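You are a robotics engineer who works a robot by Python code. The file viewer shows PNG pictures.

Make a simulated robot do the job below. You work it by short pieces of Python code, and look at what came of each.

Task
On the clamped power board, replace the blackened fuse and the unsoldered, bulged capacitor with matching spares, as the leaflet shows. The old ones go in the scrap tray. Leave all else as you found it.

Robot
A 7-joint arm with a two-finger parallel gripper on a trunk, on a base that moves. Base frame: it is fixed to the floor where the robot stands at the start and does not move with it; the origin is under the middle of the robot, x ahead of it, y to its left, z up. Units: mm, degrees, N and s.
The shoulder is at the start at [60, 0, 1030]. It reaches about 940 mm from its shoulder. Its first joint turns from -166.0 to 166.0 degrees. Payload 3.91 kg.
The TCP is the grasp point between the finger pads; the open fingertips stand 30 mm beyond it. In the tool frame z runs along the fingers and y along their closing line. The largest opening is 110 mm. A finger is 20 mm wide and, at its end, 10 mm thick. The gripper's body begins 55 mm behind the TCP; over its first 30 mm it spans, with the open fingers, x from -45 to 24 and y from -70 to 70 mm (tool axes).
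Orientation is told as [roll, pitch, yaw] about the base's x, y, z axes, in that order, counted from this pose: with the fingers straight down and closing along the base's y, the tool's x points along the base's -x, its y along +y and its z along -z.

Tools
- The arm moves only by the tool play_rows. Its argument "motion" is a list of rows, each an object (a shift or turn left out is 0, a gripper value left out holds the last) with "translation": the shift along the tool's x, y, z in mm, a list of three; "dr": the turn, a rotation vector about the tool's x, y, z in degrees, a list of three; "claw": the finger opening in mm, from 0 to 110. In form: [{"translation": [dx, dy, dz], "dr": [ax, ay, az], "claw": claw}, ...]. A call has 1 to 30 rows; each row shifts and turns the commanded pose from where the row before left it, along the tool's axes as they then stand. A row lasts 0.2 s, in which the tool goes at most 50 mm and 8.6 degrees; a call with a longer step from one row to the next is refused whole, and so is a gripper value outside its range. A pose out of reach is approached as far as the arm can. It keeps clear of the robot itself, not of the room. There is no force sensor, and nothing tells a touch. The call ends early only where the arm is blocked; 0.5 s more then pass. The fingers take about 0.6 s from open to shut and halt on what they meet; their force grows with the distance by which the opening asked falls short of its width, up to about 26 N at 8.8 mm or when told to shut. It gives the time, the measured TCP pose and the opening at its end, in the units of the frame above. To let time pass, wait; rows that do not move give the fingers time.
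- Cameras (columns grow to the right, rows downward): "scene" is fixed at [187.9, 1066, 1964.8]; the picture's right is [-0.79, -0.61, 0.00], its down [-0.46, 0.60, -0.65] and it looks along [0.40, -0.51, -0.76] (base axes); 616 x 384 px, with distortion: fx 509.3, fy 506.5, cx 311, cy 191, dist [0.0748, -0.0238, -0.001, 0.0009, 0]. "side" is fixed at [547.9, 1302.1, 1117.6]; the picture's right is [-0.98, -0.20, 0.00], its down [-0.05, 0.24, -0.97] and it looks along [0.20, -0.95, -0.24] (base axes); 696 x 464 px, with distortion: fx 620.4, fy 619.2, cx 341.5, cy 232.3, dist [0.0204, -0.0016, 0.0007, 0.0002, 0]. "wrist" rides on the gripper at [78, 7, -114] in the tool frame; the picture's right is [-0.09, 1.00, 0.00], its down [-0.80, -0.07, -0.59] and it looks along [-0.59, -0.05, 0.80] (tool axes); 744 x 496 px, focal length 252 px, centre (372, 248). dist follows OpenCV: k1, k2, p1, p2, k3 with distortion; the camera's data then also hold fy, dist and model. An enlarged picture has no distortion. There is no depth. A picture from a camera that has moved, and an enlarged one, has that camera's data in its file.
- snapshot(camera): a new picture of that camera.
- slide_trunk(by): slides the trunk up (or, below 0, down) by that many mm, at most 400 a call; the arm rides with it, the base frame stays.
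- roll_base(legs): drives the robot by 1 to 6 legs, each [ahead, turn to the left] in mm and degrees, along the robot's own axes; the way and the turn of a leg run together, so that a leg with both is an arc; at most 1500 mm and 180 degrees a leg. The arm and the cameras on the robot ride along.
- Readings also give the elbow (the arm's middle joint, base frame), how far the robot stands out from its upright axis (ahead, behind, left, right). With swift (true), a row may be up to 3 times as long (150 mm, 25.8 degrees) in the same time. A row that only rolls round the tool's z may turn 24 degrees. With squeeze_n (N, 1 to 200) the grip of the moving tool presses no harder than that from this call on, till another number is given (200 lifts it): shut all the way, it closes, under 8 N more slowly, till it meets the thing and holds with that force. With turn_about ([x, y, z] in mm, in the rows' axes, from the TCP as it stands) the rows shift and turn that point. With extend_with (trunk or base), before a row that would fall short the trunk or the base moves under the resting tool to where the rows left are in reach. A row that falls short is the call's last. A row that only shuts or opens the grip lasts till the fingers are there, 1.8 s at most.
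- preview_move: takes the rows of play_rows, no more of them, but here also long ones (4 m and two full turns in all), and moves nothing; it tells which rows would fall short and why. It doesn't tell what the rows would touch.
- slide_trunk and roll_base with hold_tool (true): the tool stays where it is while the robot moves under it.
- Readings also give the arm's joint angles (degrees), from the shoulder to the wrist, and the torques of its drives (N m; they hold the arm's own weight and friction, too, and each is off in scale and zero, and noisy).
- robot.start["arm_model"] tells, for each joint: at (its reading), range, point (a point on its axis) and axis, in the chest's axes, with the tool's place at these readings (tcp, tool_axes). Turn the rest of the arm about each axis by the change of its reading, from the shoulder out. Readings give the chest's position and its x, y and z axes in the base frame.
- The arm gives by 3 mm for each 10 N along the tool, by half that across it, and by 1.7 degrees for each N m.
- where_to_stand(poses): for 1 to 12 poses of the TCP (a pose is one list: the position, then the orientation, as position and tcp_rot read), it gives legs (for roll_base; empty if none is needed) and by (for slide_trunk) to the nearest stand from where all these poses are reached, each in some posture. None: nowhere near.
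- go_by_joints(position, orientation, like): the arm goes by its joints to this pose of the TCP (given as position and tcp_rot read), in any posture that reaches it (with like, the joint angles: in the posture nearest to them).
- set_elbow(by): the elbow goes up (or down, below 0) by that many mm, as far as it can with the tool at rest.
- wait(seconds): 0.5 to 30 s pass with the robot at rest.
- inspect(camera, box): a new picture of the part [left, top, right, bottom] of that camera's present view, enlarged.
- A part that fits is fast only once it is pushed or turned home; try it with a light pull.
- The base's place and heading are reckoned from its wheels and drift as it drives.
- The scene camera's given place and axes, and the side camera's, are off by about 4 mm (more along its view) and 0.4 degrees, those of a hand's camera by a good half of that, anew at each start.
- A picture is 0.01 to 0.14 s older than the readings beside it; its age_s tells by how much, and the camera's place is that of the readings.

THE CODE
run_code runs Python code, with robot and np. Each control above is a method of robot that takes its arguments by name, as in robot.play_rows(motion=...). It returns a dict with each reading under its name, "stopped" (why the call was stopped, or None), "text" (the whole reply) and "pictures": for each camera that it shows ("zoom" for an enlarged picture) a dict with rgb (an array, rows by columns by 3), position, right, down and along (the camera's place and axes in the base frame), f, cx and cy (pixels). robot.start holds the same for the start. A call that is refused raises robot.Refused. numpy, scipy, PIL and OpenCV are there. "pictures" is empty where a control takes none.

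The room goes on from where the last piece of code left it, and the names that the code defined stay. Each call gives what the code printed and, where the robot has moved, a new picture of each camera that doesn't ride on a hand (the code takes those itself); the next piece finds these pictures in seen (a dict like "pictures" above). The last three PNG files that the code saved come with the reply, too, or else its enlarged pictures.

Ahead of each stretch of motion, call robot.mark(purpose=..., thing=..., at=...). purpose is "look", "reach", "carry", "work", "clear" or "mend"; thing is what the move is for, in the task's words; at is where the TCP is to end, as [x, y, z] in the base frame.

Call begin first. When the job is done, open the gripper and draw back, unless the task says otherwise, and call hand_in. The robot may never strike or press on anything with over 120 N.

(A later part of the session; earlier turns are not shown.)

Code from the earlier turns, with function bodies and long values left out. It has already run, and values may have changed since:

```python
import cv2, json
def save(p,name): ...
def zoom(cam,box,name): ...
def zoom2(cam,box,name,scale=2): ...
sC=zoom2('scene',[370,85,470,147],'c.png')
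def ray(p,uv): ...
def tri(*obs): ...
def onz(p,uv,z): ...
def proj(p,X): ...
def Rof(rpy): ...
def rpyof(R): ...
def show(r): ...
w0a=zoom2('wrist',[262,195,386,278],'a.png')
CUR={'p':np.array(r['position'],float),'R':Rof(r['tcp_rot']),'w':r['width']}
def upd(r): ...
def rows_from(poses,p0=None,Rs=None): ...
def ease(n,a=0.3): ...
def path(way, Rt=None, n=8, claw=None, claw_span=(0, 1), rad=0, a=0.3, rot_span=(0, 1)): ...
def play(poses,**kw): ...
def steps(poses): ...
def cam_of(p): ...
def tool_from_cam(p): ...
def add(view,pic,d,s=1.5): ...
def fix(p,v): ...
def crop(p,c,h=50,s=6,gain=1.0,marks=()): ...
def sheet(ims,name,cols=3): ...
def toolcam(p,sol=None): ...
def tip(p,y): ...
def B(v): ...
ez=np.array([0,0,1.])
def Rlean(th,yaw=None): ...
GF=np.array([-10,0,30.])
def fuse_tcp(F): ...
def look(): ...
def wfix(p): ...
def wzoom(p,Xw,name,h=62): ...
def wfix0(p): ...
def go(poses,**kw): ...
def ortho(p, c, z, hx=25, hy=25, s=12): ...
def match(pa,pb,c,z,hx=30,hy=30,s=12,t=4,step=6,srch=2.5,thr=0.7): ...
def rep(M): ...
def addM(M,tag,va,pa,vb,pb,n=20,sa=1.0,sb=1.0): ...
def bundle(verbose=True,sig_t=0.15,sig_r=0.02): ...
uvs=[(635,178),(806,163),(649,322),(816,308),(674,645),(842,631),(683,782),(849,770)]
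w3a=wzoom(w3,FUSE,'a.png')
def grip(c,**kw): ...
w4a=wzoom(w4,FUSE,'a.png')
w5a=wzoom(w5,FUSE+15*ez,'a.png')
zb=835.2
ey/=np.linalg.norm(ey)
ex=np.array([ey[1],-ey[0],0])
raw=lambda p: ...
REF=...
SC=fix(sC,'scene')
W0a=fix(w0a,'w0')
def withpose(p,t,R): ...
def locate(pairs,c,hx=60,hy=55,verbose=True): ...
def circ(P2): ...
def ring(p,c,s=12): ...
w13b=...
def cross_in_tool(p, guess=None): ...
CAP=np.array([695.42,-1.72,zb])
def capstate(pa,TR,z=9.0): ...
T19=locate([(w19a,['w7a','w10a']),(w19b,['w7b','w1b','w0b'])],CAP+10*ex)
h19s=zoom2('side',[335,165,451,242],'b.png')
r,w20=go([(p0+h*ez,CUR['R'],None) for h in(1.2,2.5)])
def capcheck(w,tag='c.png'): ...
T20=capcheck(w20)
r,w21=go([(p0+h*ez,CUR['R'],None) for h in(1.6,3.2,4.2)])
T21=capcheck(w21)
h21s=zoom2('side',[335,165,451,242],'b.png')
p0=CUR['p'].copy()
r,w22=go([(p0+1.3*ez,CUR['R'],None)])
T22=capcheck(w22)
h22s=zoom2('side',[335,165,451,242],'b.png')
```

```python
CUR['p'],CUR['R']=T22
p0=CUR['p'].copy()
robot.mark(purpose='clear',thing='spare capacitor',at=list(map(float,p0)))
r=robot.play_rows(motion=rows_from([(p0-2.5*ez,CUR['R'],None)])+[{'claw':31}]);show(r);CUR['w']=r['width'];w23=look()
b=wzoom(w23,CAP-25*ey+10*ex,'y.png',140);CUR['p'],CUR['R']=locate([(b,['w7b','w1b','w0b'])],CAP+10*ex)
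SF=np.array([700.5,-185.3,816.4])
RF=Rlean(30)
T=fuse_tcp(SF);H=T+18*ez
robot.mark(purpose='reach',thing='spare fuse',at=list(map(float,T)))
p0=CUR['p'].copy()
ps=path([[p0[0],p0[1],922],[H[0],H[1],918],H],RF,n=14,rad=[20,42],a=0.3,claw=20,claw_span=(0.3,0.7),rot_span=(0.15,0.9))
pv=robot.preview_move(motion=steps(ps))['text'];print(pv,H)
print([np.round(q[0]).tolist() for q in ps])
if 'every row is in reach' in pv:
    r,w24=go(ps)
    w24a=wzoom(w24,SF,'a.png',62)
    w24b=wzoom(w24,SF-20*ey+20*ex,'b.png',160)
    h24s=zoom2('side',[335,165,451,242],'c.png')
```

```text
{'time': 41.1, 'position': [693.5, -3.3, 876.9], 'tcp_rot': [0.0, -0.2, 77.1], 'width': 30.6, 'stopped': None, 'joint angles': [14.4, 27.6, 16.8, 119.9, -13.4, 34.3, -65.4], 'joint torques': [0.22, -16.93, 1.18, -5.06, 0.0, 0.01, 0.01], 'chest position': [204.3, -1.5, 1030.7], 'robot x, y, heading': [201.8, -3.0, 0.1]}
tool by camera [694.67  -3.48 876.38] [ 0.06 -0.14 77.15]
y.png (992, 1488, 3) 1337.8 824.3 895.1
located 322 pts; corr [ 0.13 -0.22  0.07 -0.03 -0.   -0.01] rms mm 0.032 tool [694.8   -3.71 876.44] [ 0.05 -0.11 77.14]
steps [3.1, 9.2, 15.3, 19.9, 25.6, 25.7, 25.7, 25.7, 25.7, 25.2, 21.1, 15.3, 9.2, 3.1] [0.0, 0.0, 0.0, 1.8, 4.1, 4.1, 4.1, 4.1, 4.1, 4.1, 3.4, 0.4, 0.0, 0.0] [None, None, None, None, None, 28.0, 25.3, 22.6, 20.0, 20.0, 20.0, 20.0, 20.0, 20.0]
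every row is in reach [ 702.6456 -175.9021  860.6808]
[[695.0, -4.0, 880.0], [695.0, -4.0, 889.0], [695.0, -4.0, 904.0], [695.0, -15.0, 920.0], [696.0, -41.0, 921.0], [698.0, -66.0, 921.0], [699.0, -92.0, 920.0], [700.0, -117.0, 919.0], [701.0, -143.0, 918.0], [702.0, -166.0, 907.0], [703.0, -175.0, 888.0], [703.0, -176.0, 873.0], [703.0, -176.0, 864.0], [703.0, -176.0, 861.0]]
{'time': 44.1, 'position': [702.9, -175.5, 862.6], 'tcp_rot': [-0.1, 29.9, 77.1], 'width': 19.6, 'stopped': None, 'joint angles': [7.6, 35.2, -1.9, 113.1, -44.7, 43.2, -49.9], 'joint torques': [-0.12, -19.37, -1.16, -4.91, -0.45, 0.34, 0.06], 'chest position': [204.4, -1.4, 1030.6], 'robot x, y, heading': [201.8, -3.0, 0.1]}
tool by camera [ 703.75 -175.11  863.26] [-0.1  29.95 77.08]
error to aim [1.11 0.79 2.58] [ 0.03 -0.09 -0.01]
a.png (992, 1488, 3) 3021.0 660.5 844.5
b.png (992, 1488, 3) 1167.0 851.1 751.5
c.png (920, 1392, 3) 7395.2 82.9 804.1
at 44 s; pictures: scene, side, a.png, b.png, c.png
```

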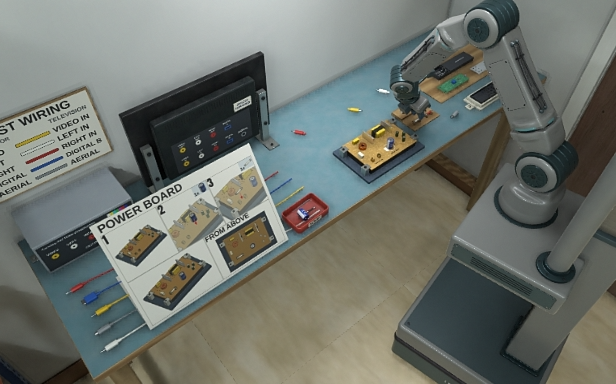

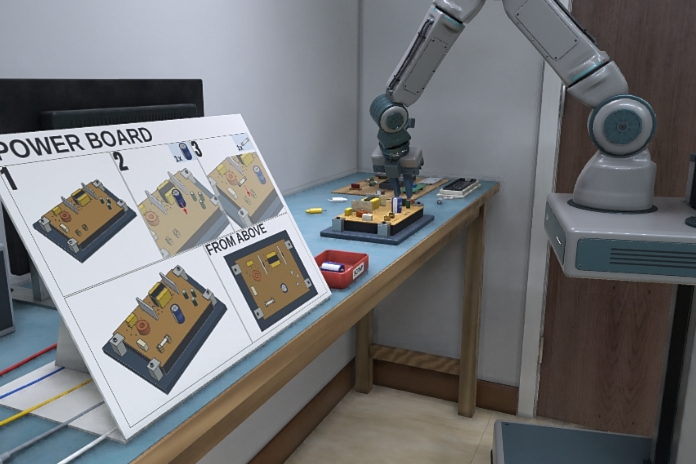

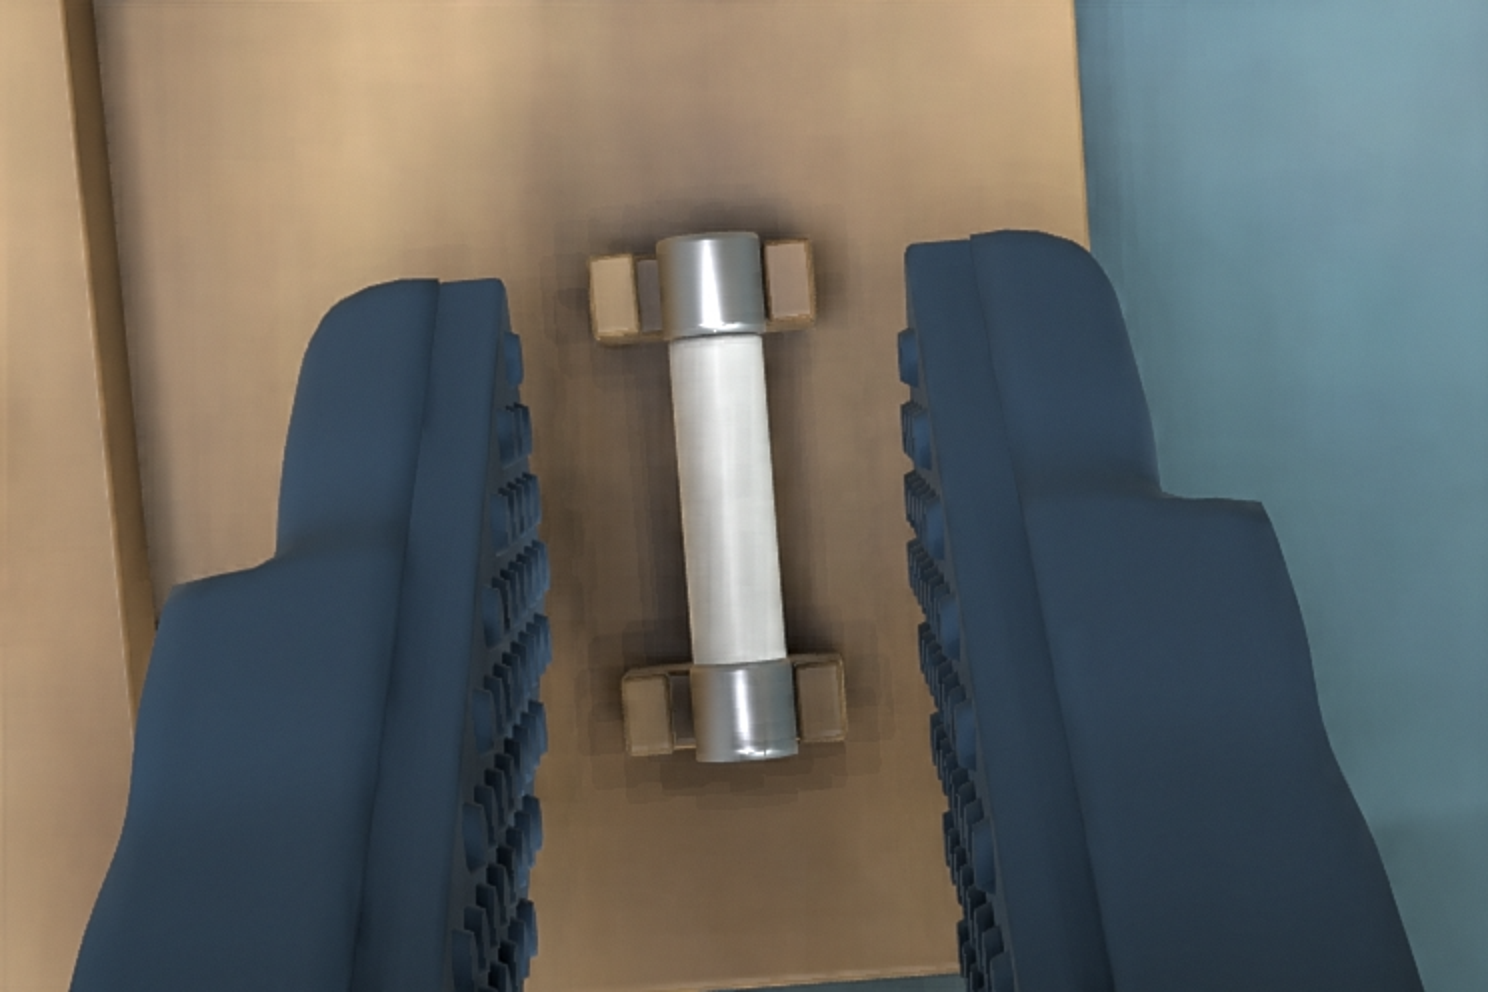

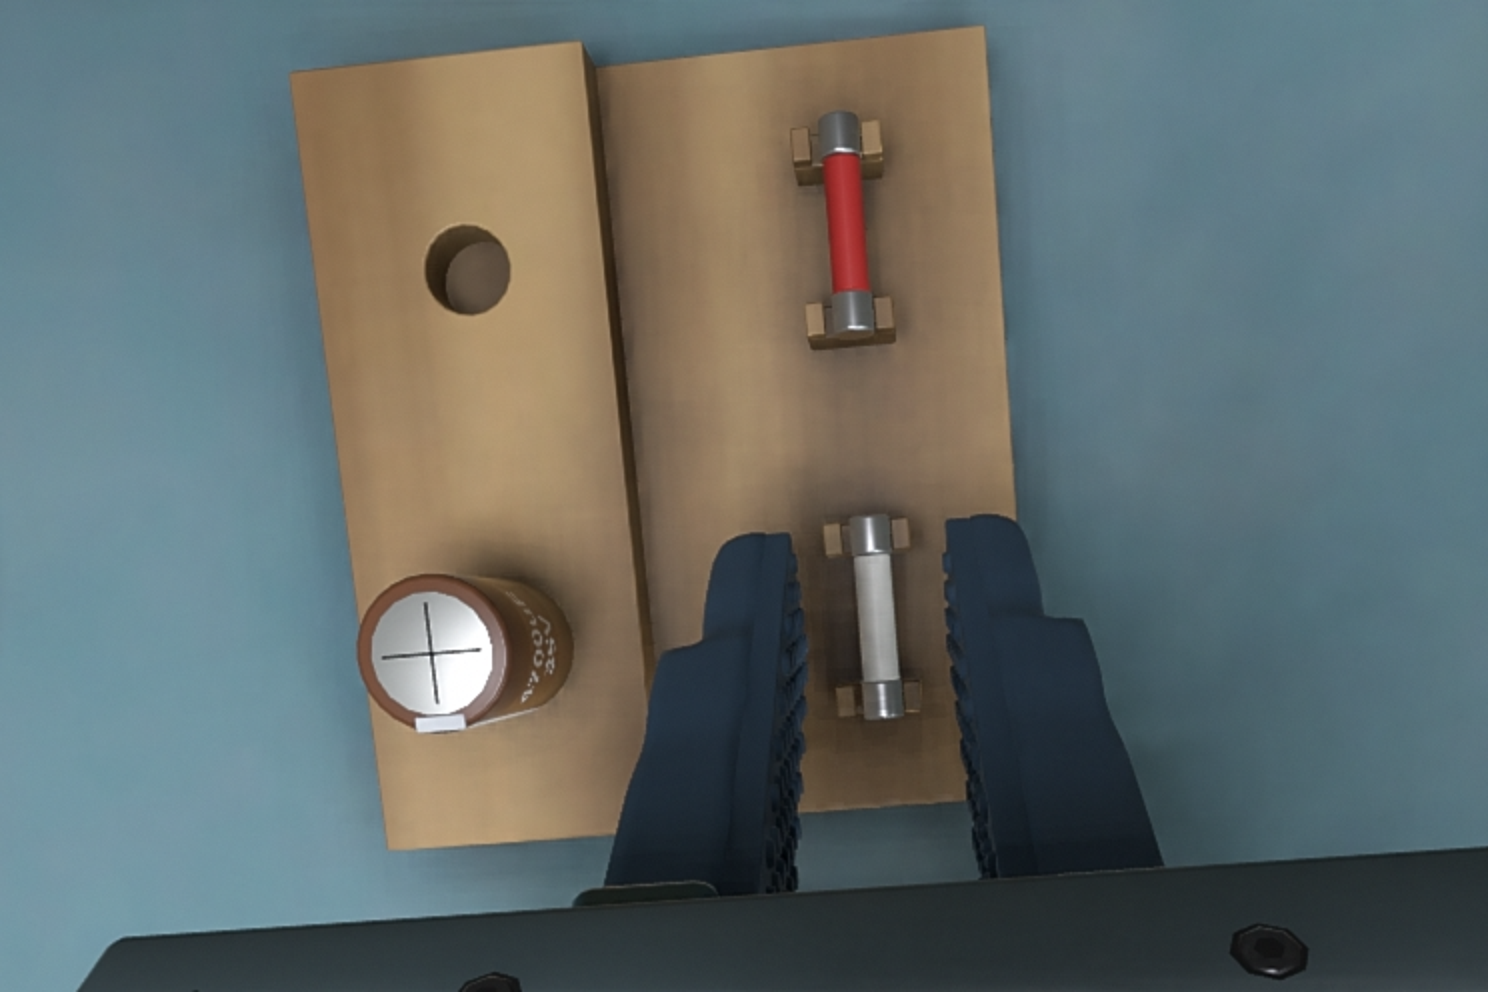

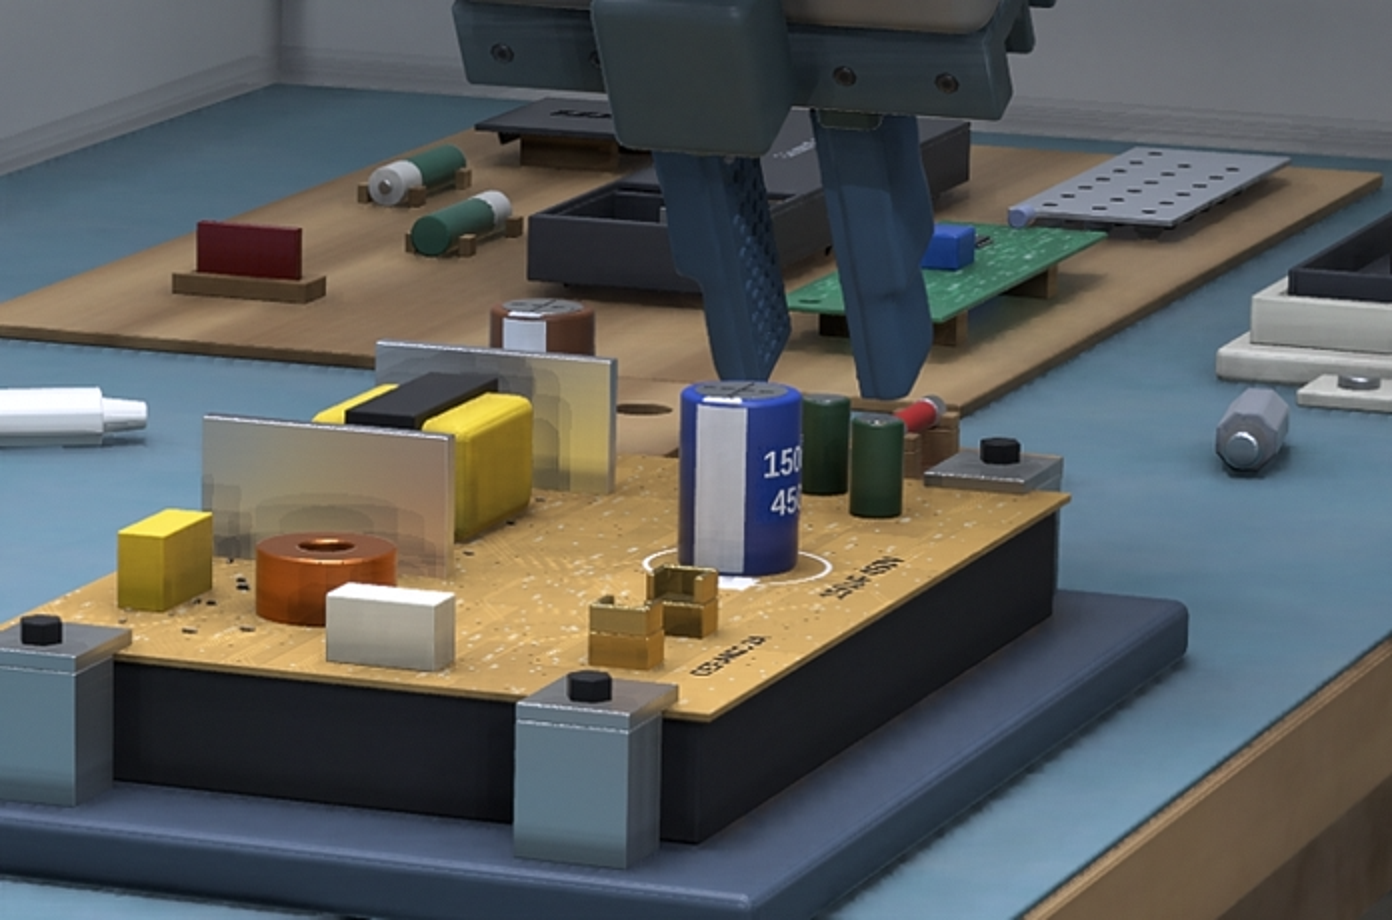

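```python
W2a=REF['w2a']
FUSE=np.mean([onz(W2a,uv,zb+11) for uv in uvs],0);FUSE[2]=zb+9.2
ea,eb=onz(W2a,(722,205),FUSE[2]+2.5),onz(W2a,(763,741),FUSE[2]+2.5);LF=np.linalg.norm(ea-eb)
print('clip centre',FUSE,'old fuse centre',(ea+eb)/2,'length',LF)
def fuse_by_len(p,ua,ub):
    f=lambda z:np.linalg.norm(onz(p,ua,z)-onz(p,ub,z))
    z0=p['position'][2]-170;z=p['position'][2]-170*LF/f(z0)
    a,b=onz(p,ua,z),onz(p,ub,z);c=(a+b)/2;c[2]-=2.5
    return c,np.degrees(np.arctan2(*(b-a)[1::-1]))
c,yw=fuse_by_len(w24a,(707,232),(748,762));print('spare fuse',c,yw)
c[2]=(c[2]+SF[2])/2-0.2
RF=CUR['R'].copy()
T=fuse_tcp(c);print(T,T-CUR['p'])
robot.mark(purpose='reach',thing='spare fuse',at=list(map(float,T)))
ps=path([T+8*ez,T],RF,n=4,claw=16,rad=6,a=0.3);steps(ps)
r,w25=go(ps)
w25a=wzoom(w25,SF,'a.png')
h25c=zoom2('scene',[370,85,470,147],'b.png')
```

```text
clip centre [701.0723  68.8391 844.4   ] old fuse centre [701.1373  68.7381 846.9   ] length 31.78176235355965
spare fuse [ 701.5279 -185.4655  817.807 ] 77.2144605223655
[ 703.6241 -176.0854  843.19  ] [ -0.1295  -0.972  -20.0658]
steps [3.0, 7.1, 7.1, 3.0] [0.0, 0.0, 0.0, 0.0] [19.07, 17.8, 16.53, 16.0]
{'time': 45.4, 'position': [702.5, -175.3, 841.1], 'tcp_rot': [0.0, 29.9, 77.1], 'width': 16.5, 'stopped': None, 'joint angles': [7.0, 37.9, -2.7, 113.1, -46.0, 41.0, -47.7], 'joint torques': [-0.16, -19.14, -1.43, -4.72, -0.46, 0.33, 0.07], 'chest position': [204.3, -1.3, 1030.6], 'robot x, y, heading': [201.8, -3.0, 0.1]}
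tool by camera [ 702.86 -175.81  842.44] [-0.13 30.07 77.12]
error to aim [-0.77  0.27 -0.75] [-0.13 -0.    0.06]
a.png (992, 1488, 3) 3021.0 684.5 832.5
b.png (770, 1232, 3) 6307.6 -723.7 1313.5
at 45 s; pictures: scene, side, a.png, b.png
```

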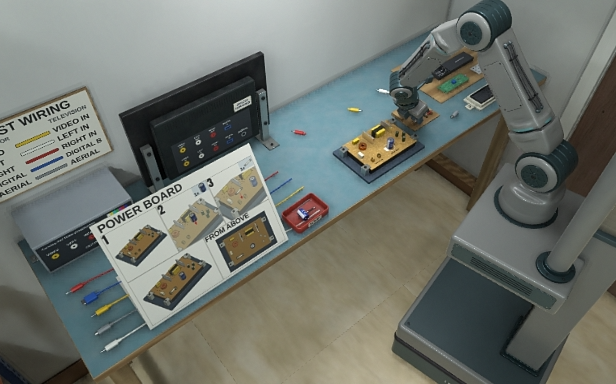

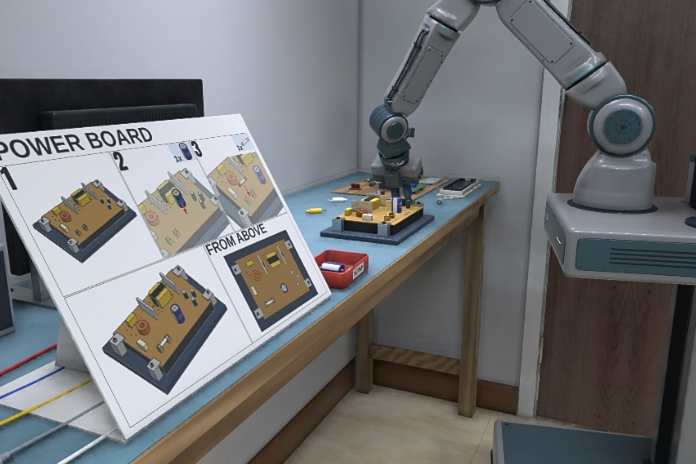

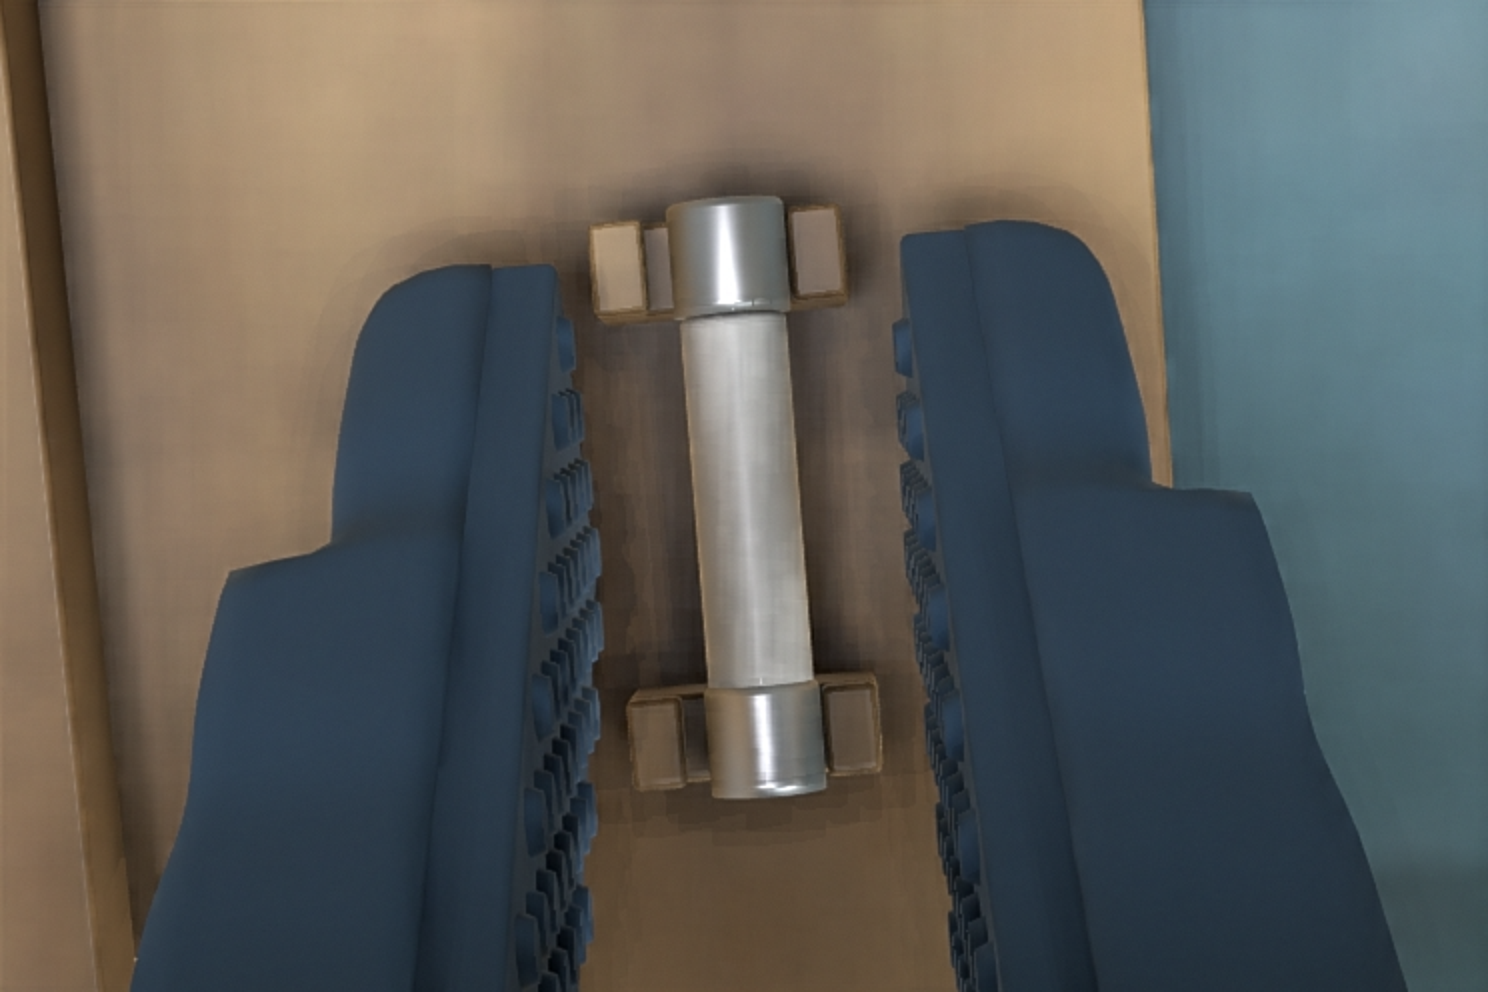

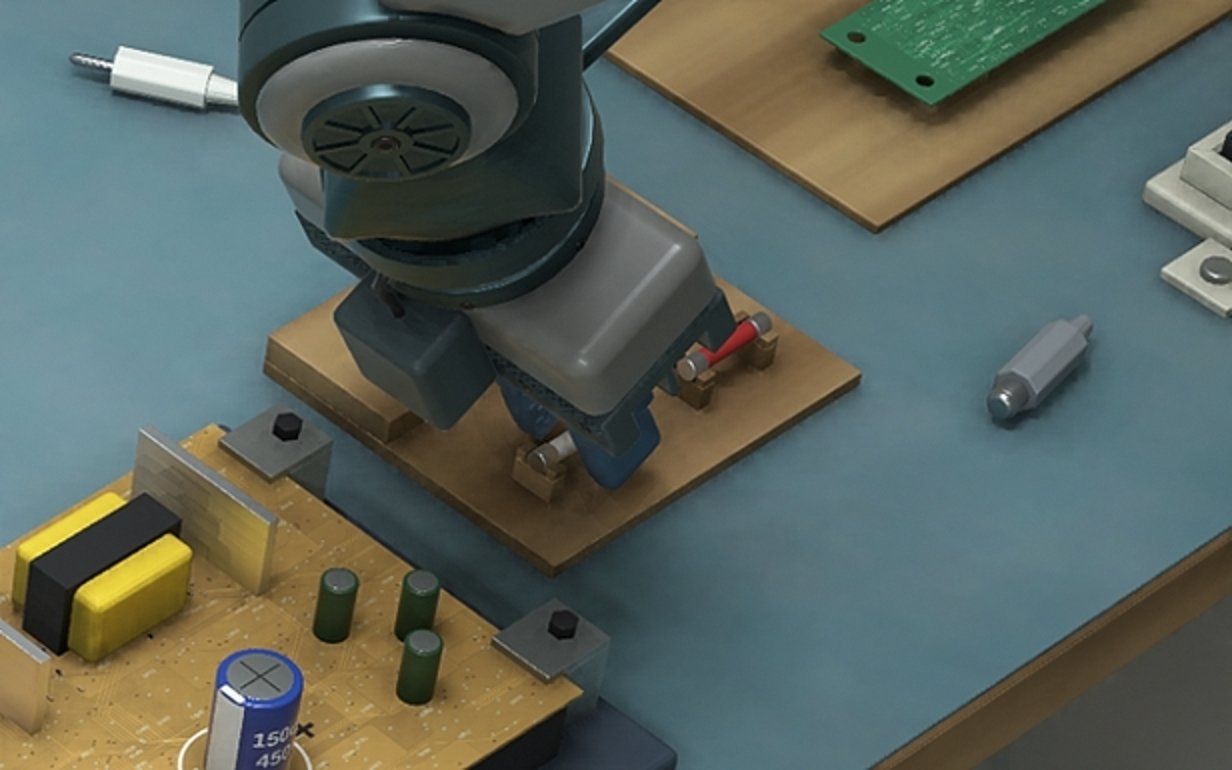

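```python
robot.mark(purpose='reach',thing='spare fuse',at=list(map(float,CUR['p'])))
pb=CUR['p'].copy()
r,w26=grip(0)
w26a=wzoom(w26,SF,'a.png')
def samecrop(p,dv,h=90,s=4,g=1.3): return crop(p,(p['cx']+(48 if dv<-400 else 85),p['cy']+dv),h,s,g)
sheet([samecrop(w4a,-570),samecrop(w26a,-570),samecrop(w4a,-90),samecrop(w26a,-90)],'b.png',2)
```

```text
{'time': 45.9, 'position': [702.9, -175.3, 841.1], 'tcp_rot': [-0.1, 29.9, 77.1], 'width': 5.4, 'stopped': None, 'joint angles': [6.9, 37.9, -2.8, 113.1, -46.1, 40.9, -47.6], 'joint torques': [0.21, -18.91, -1.09, -4.25, -0.2, 0.59, 0.02], 'chest position': [204.4, -1.4, 1030.6], 'robot x, y, heading': [201.8, -3.0, 0.1]}
tool by camera [ 703.28 -175.76  842.54] [-0.2  30.08 77.13]
a.png (992, 1488, 3) 3021.0 672.5 832.5
at 46 s; pictures: scene, side, a.png, b.png
```

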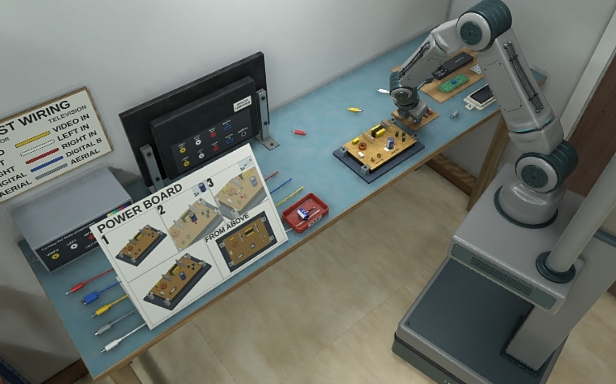

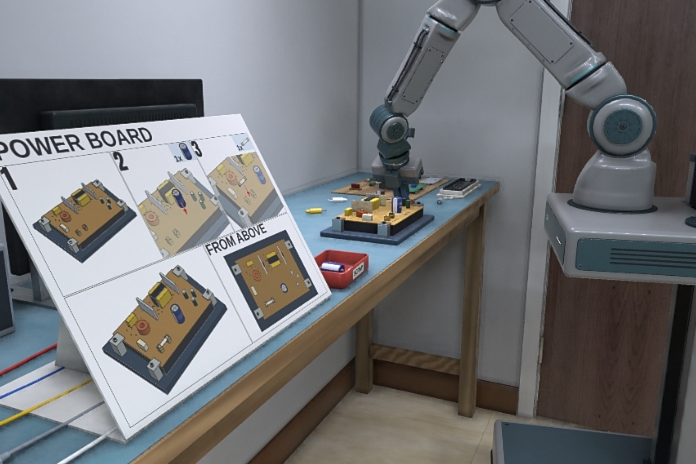

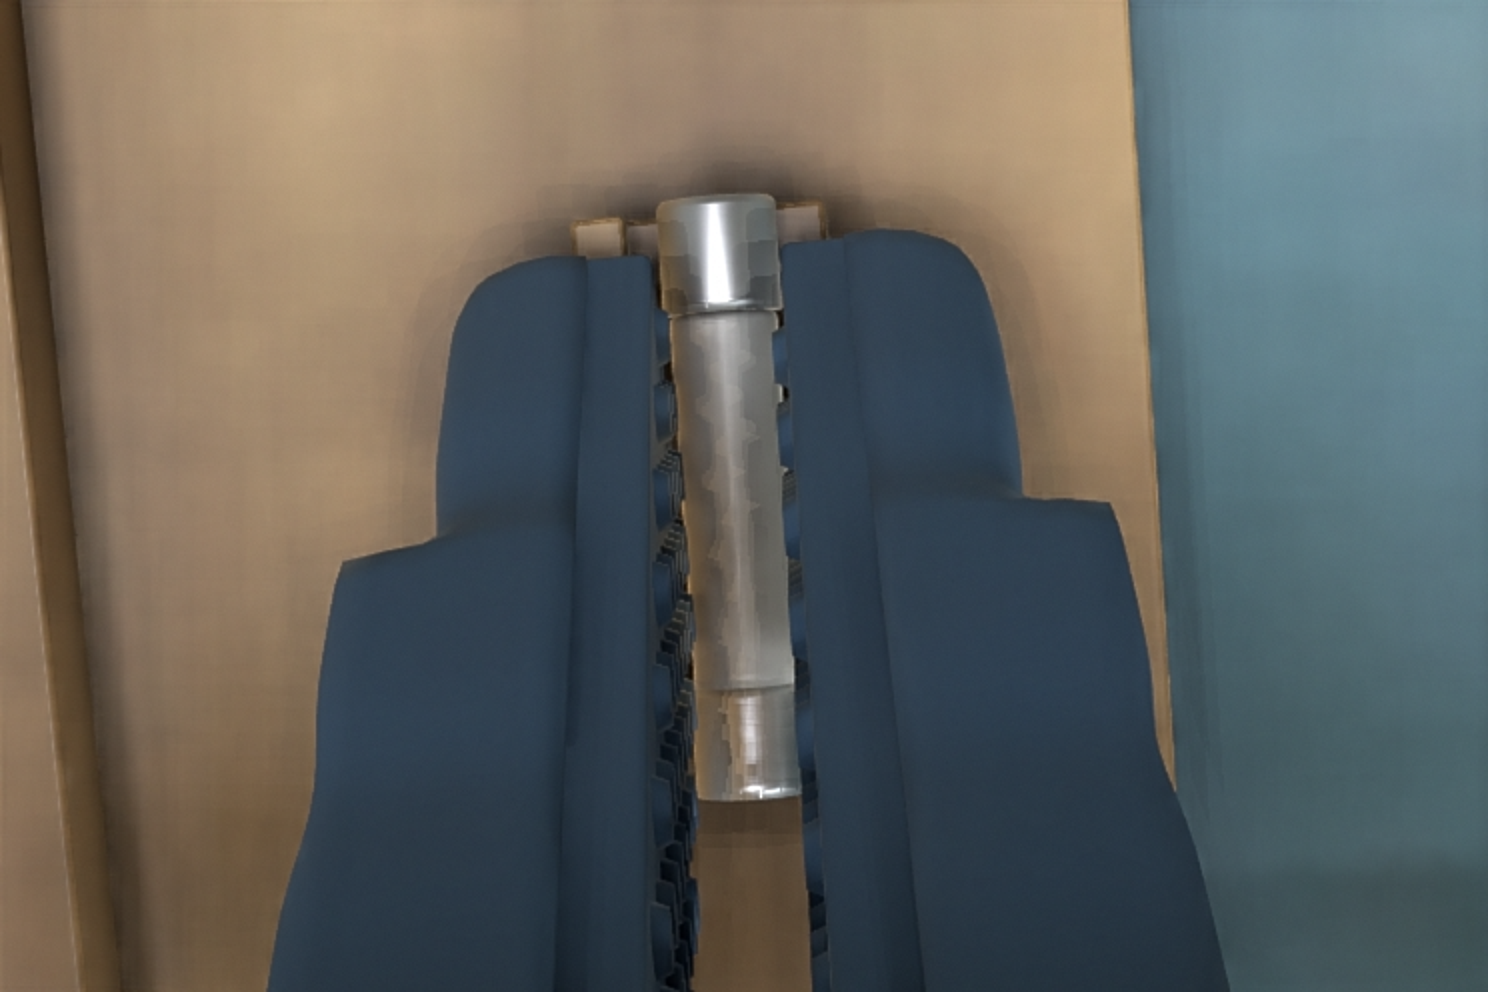

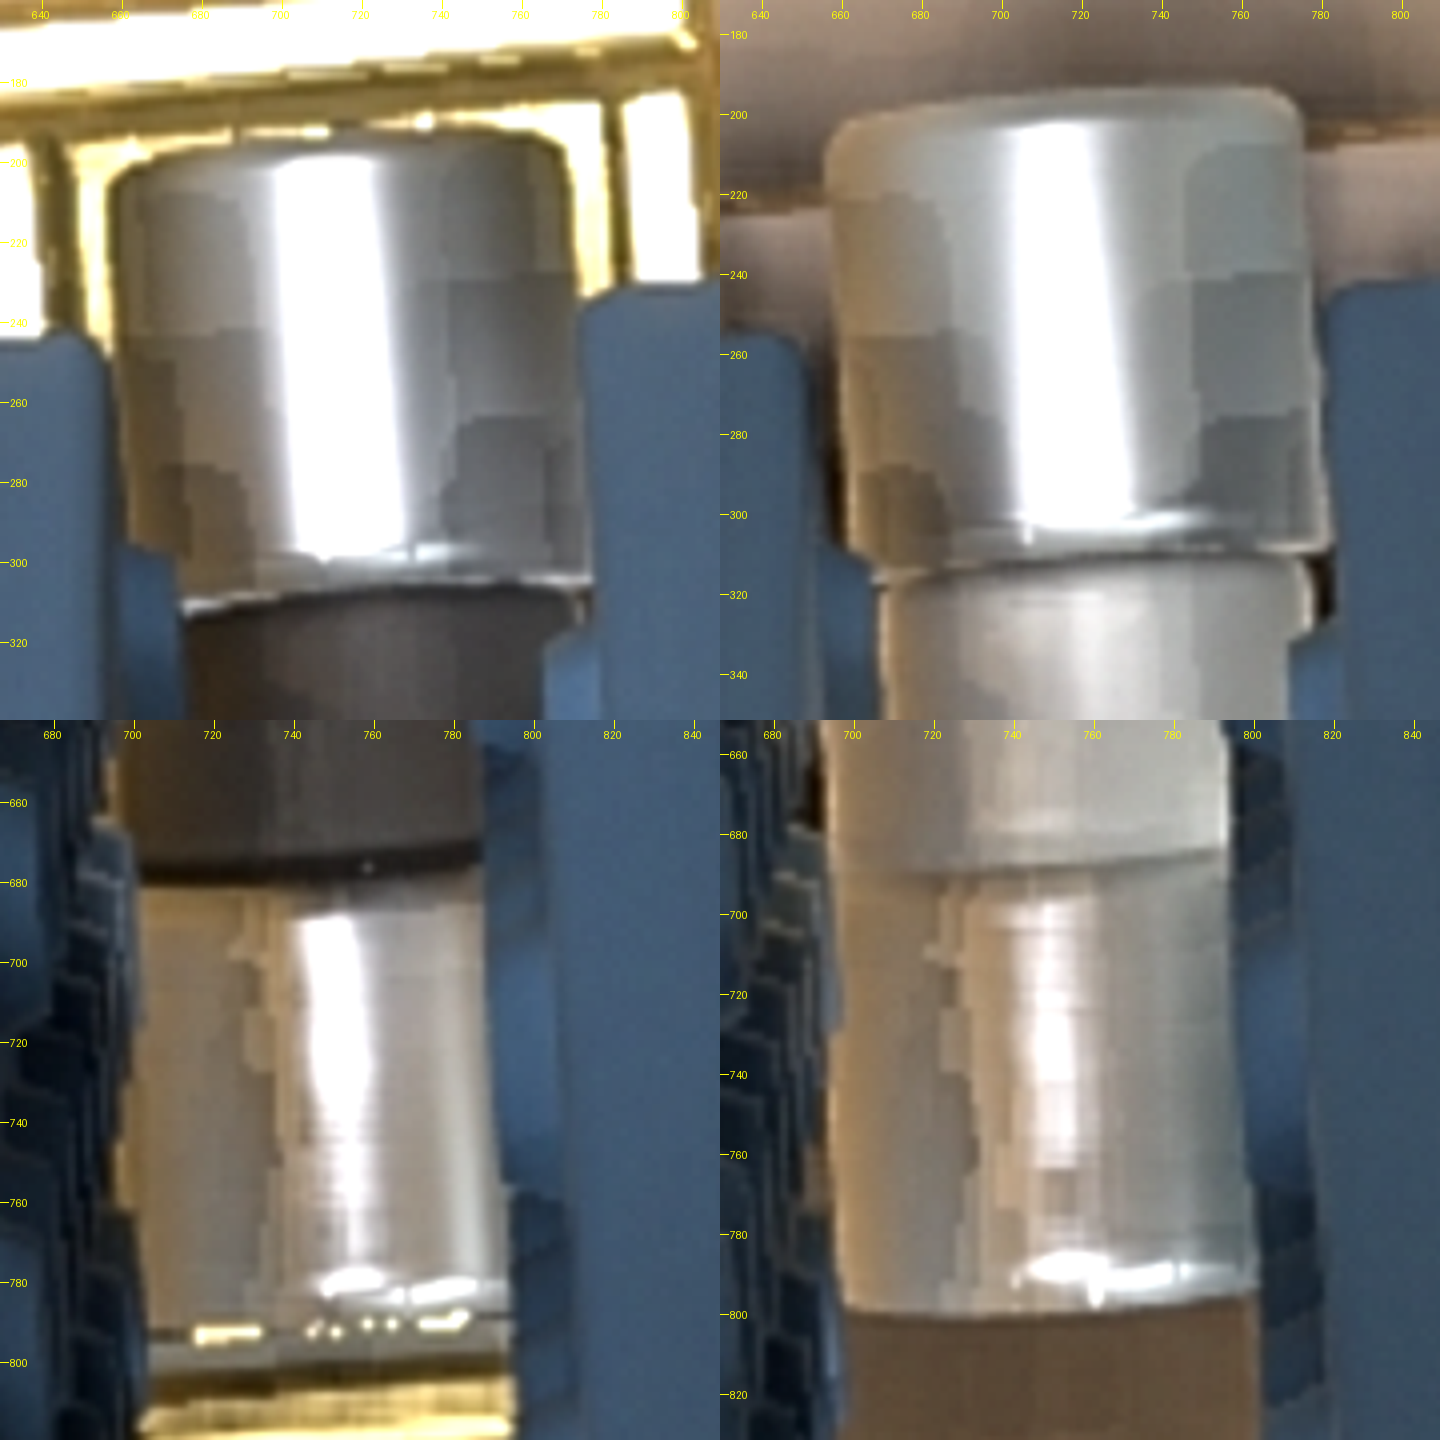

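```python
T4=locate([(w4a,['w2a','w1a'])],FUSE,45,35)
T3=locate([(w3a,['w2a','w1a'])],FUSE,45,35)
def endv(p,u,v0,sgn):
    g=np.asarray(p['rgb']).astype(float)[int(v0)-12:int(v0)+13,int(u)-12:int(u)+13].mean(1)
    d=np.linalg.norm(np.diff(cv2.GaussianBlur(g,(1,3),0),axis=0),axis=1);k=np.argmax(d);w_=d[max(0,k-2):k+3];return int(v0)-12+0.5+(w_*np.arange(max(0,k-2),max(0,k-2)+len(w_))).sum()/w_.sum()
def vfit(F_tool,R):
    # finger corner and edges against the clips' tops, with the fuse seated
    t=FUSE-R@F_tool;c=t+R@GF;dz=zb+11-c[2]
    xa=R@np.array([1,0,0.]);za=R@np.array([0,0,-1.])
    a=c+xa*dz/xa[2];b=c+za*dz/za[2]
    print('corner over board %.2f; at clip top from %.2f to %.2f (clips at +-9.75)'%(c[2]-zb,(a-FUSE)@ey,(b-FUSE)@ey))
Fo=T4[1].T@(FUSE-T4[0]);print('old fuse in tool',Fo);vfit(Fo,T4[1])
for nm,p,ua,ub in [('w3',w3a,(720,212),(764,811)),('w4',w4a,(713,193.5),(758,791)),('w5',w5a,(751,182),(795,781)),('w24',w24a,(707,232),(748,762)),('w25',w25a,(724,196),(768,797)),('w26',w26a,(715,194),(760,799.5))]:
    c,yw=fuse_by_len(p,ua,ub);t,R=tool_from_cam(p['raw']);F=R.T@(c-t);print(nm,'auto ends',round(endv(p,*ua,1),1),round(endv(p,*ub,1),1),'in tool',F.round(2),'below TCP',(t-c)[2].round(2))
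    if nm in('w4','w25','w26'): vfit(F,R)
h26c=zoom2('scene',[370,85,470,147],'x.png')
sheet([crop(sC,(570,455),60,5,1.3),crop(h25c,(570,455),60,5,1.3),crop(h26c,(570,455),60,5,1.3)],'b.png',3)
```

```text
located 56 pts; corr [-1.04  0.8   0.17 -0.   -0.01  0.  ] rms mm 0.016 tool [703.06  78.43 869.99] [-0.35 30.33 77.24]
located 51 pts; corr [-0.76 -0.04 -0.13  0.    0.    0.2 ] rms mm 0.021 tool [702.34  79.09 870.33] [-0.13 30.53 77.45]
old fuse in tool [-4.4719 -0.0149 27.0292]
corner over board 3.84; at clip top from -8.96 to 7.46 (clips at +-9.75)
w3 auto ends 218.4 803.5 in tool [-3.43 -0.88 25.5 ] below TCP 23.71
w4 auto ends 199.1 785.3 in tool [-3.89  0.03 25.65] below TCP 24.1
corner over board 2.36; at clip top from -11.69 to 8.13 (clips at +-9.75)
w5 auto ends 189.4 776.4 in tool [-3.75  0.11 25.27] below TCP 23.7
w24 auto ends 239.3 754.5 in tool [-13.51  -0.07  44.67] below TCP 45.45
w25 auto ends 204.5 788.7 in tool [-3.2  -0.01 25.55] below TCP 23.71
corner over board 1.94; at clip top from -11.99 to 8.90 (clips at +-9.75)
w26 auto ends 202.4 799.1 in tool [-2.61  0.2  24.49] below TCP 22.5
corner over board 0.73; at clip top from -14.10 to 9.58 (clips at +-9.75)
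x.png (770, 1232, 3) 6307.6 -723.7 1313.5
at 46 s; pictures: x.png, b.png
```

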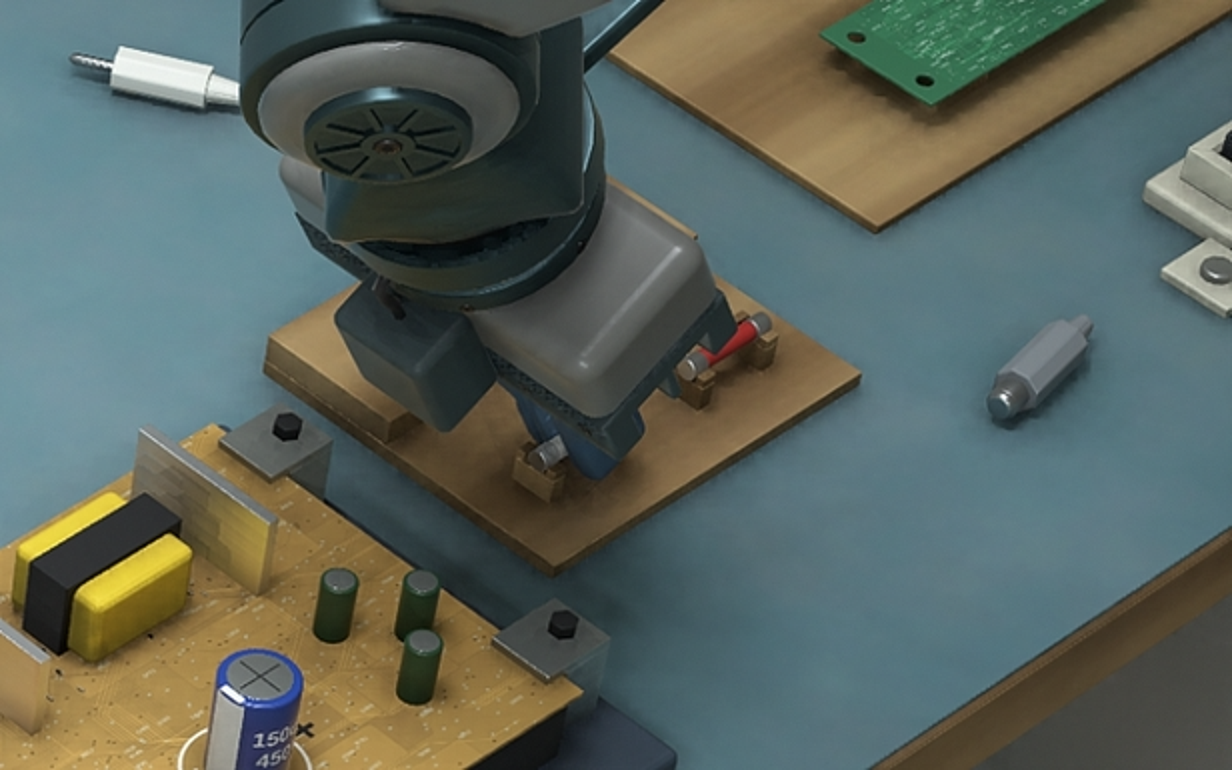

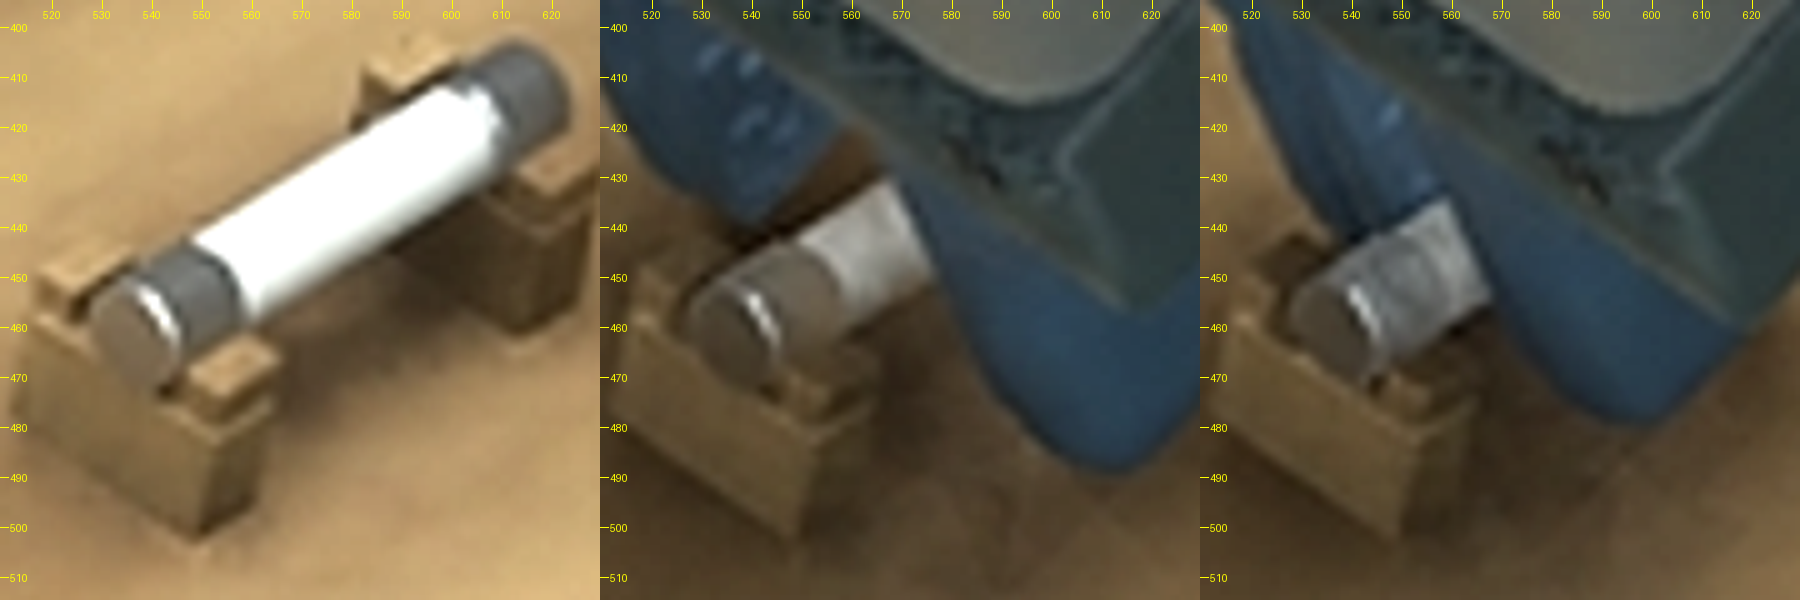

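```python
p0=CUR['p'].copy()
robot.mark(purpose='mend',thing='spare fuse',at=list(map(float,p0+2*ez)))
rows=[{'claw':11}]+rows_from([(p0+2.4*ez+0.3*ey,CUR['R'],None)])
r=robot.play_rows(motion=rows);show(r);CUR['w']=r['width'];w27=look()
w27a=wzoom(w27,SF,'a.png')
h27c=zoom2('scene',[370,85,470,147],'x.png')
sheet([crop(h25c,(570,455),60,5,1.3),crop(h26c,(570,455),60,5,1.3),crop(h27c,(570,455),60,5,1.3)],'b.png',3)
def edges(p):
    out=[]
    g=np.asarray(p['rgb']).astype(float)
    v=int(p['cy']-700)
    row=g[v-4:v+5].mean(0);d=np.linalg.norm(np.diff(row,axis=0),axis=1)
    for lo,hi in((0,110),(1080,1220)):
        k=lo+np.argmax(d[lo:hi]);s=slice(max(0,k-2),k+3);out.append((d[s]*np.arange(len(d))[s]).sum()/d[s].sum()-p['cx'])
    return np.round(out,1),round(out[1]-out[0],1)
for p in(w25a,w26a,w27a): print(edges(p))
```

```text
{'time': 46.9, 'position': [702.1, -175.5, 843.3], 'tcp_rot': [-0.1, 29.9, 77.1], 'width': 11.6, 'stopped': None, 'joint angles': [7.0, 37.6, -2.7, 113.1, -45.9, 41.2, -47.8], 'joint torques': [0.61, -19.72, -0.85, -4.82, -0.28, 0.49, 0.0], 'chest position': [204.3, -1.4, 1030.6], 'robot x, y, heading': [201.8, -3.0, 0.1]}
tool by camera [ 702.82 -176.44  843.74] [-0.05 30.01 77.1 ]
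a.png (992, 1488, 3) 3021.0 684.5 820.5
x.png (770, 1232, 3) 6307.6 -723.7 1313.5
(array([-673.7,  464.7]), np.float64(1138.3))
(array([-639.5,  460.6]), np.float64(1100.0))
(array([-633.4,  456.8]), np.float64(1090.2))
at 47 s; pictures: scene, side, a.png, x.png, b.png
```

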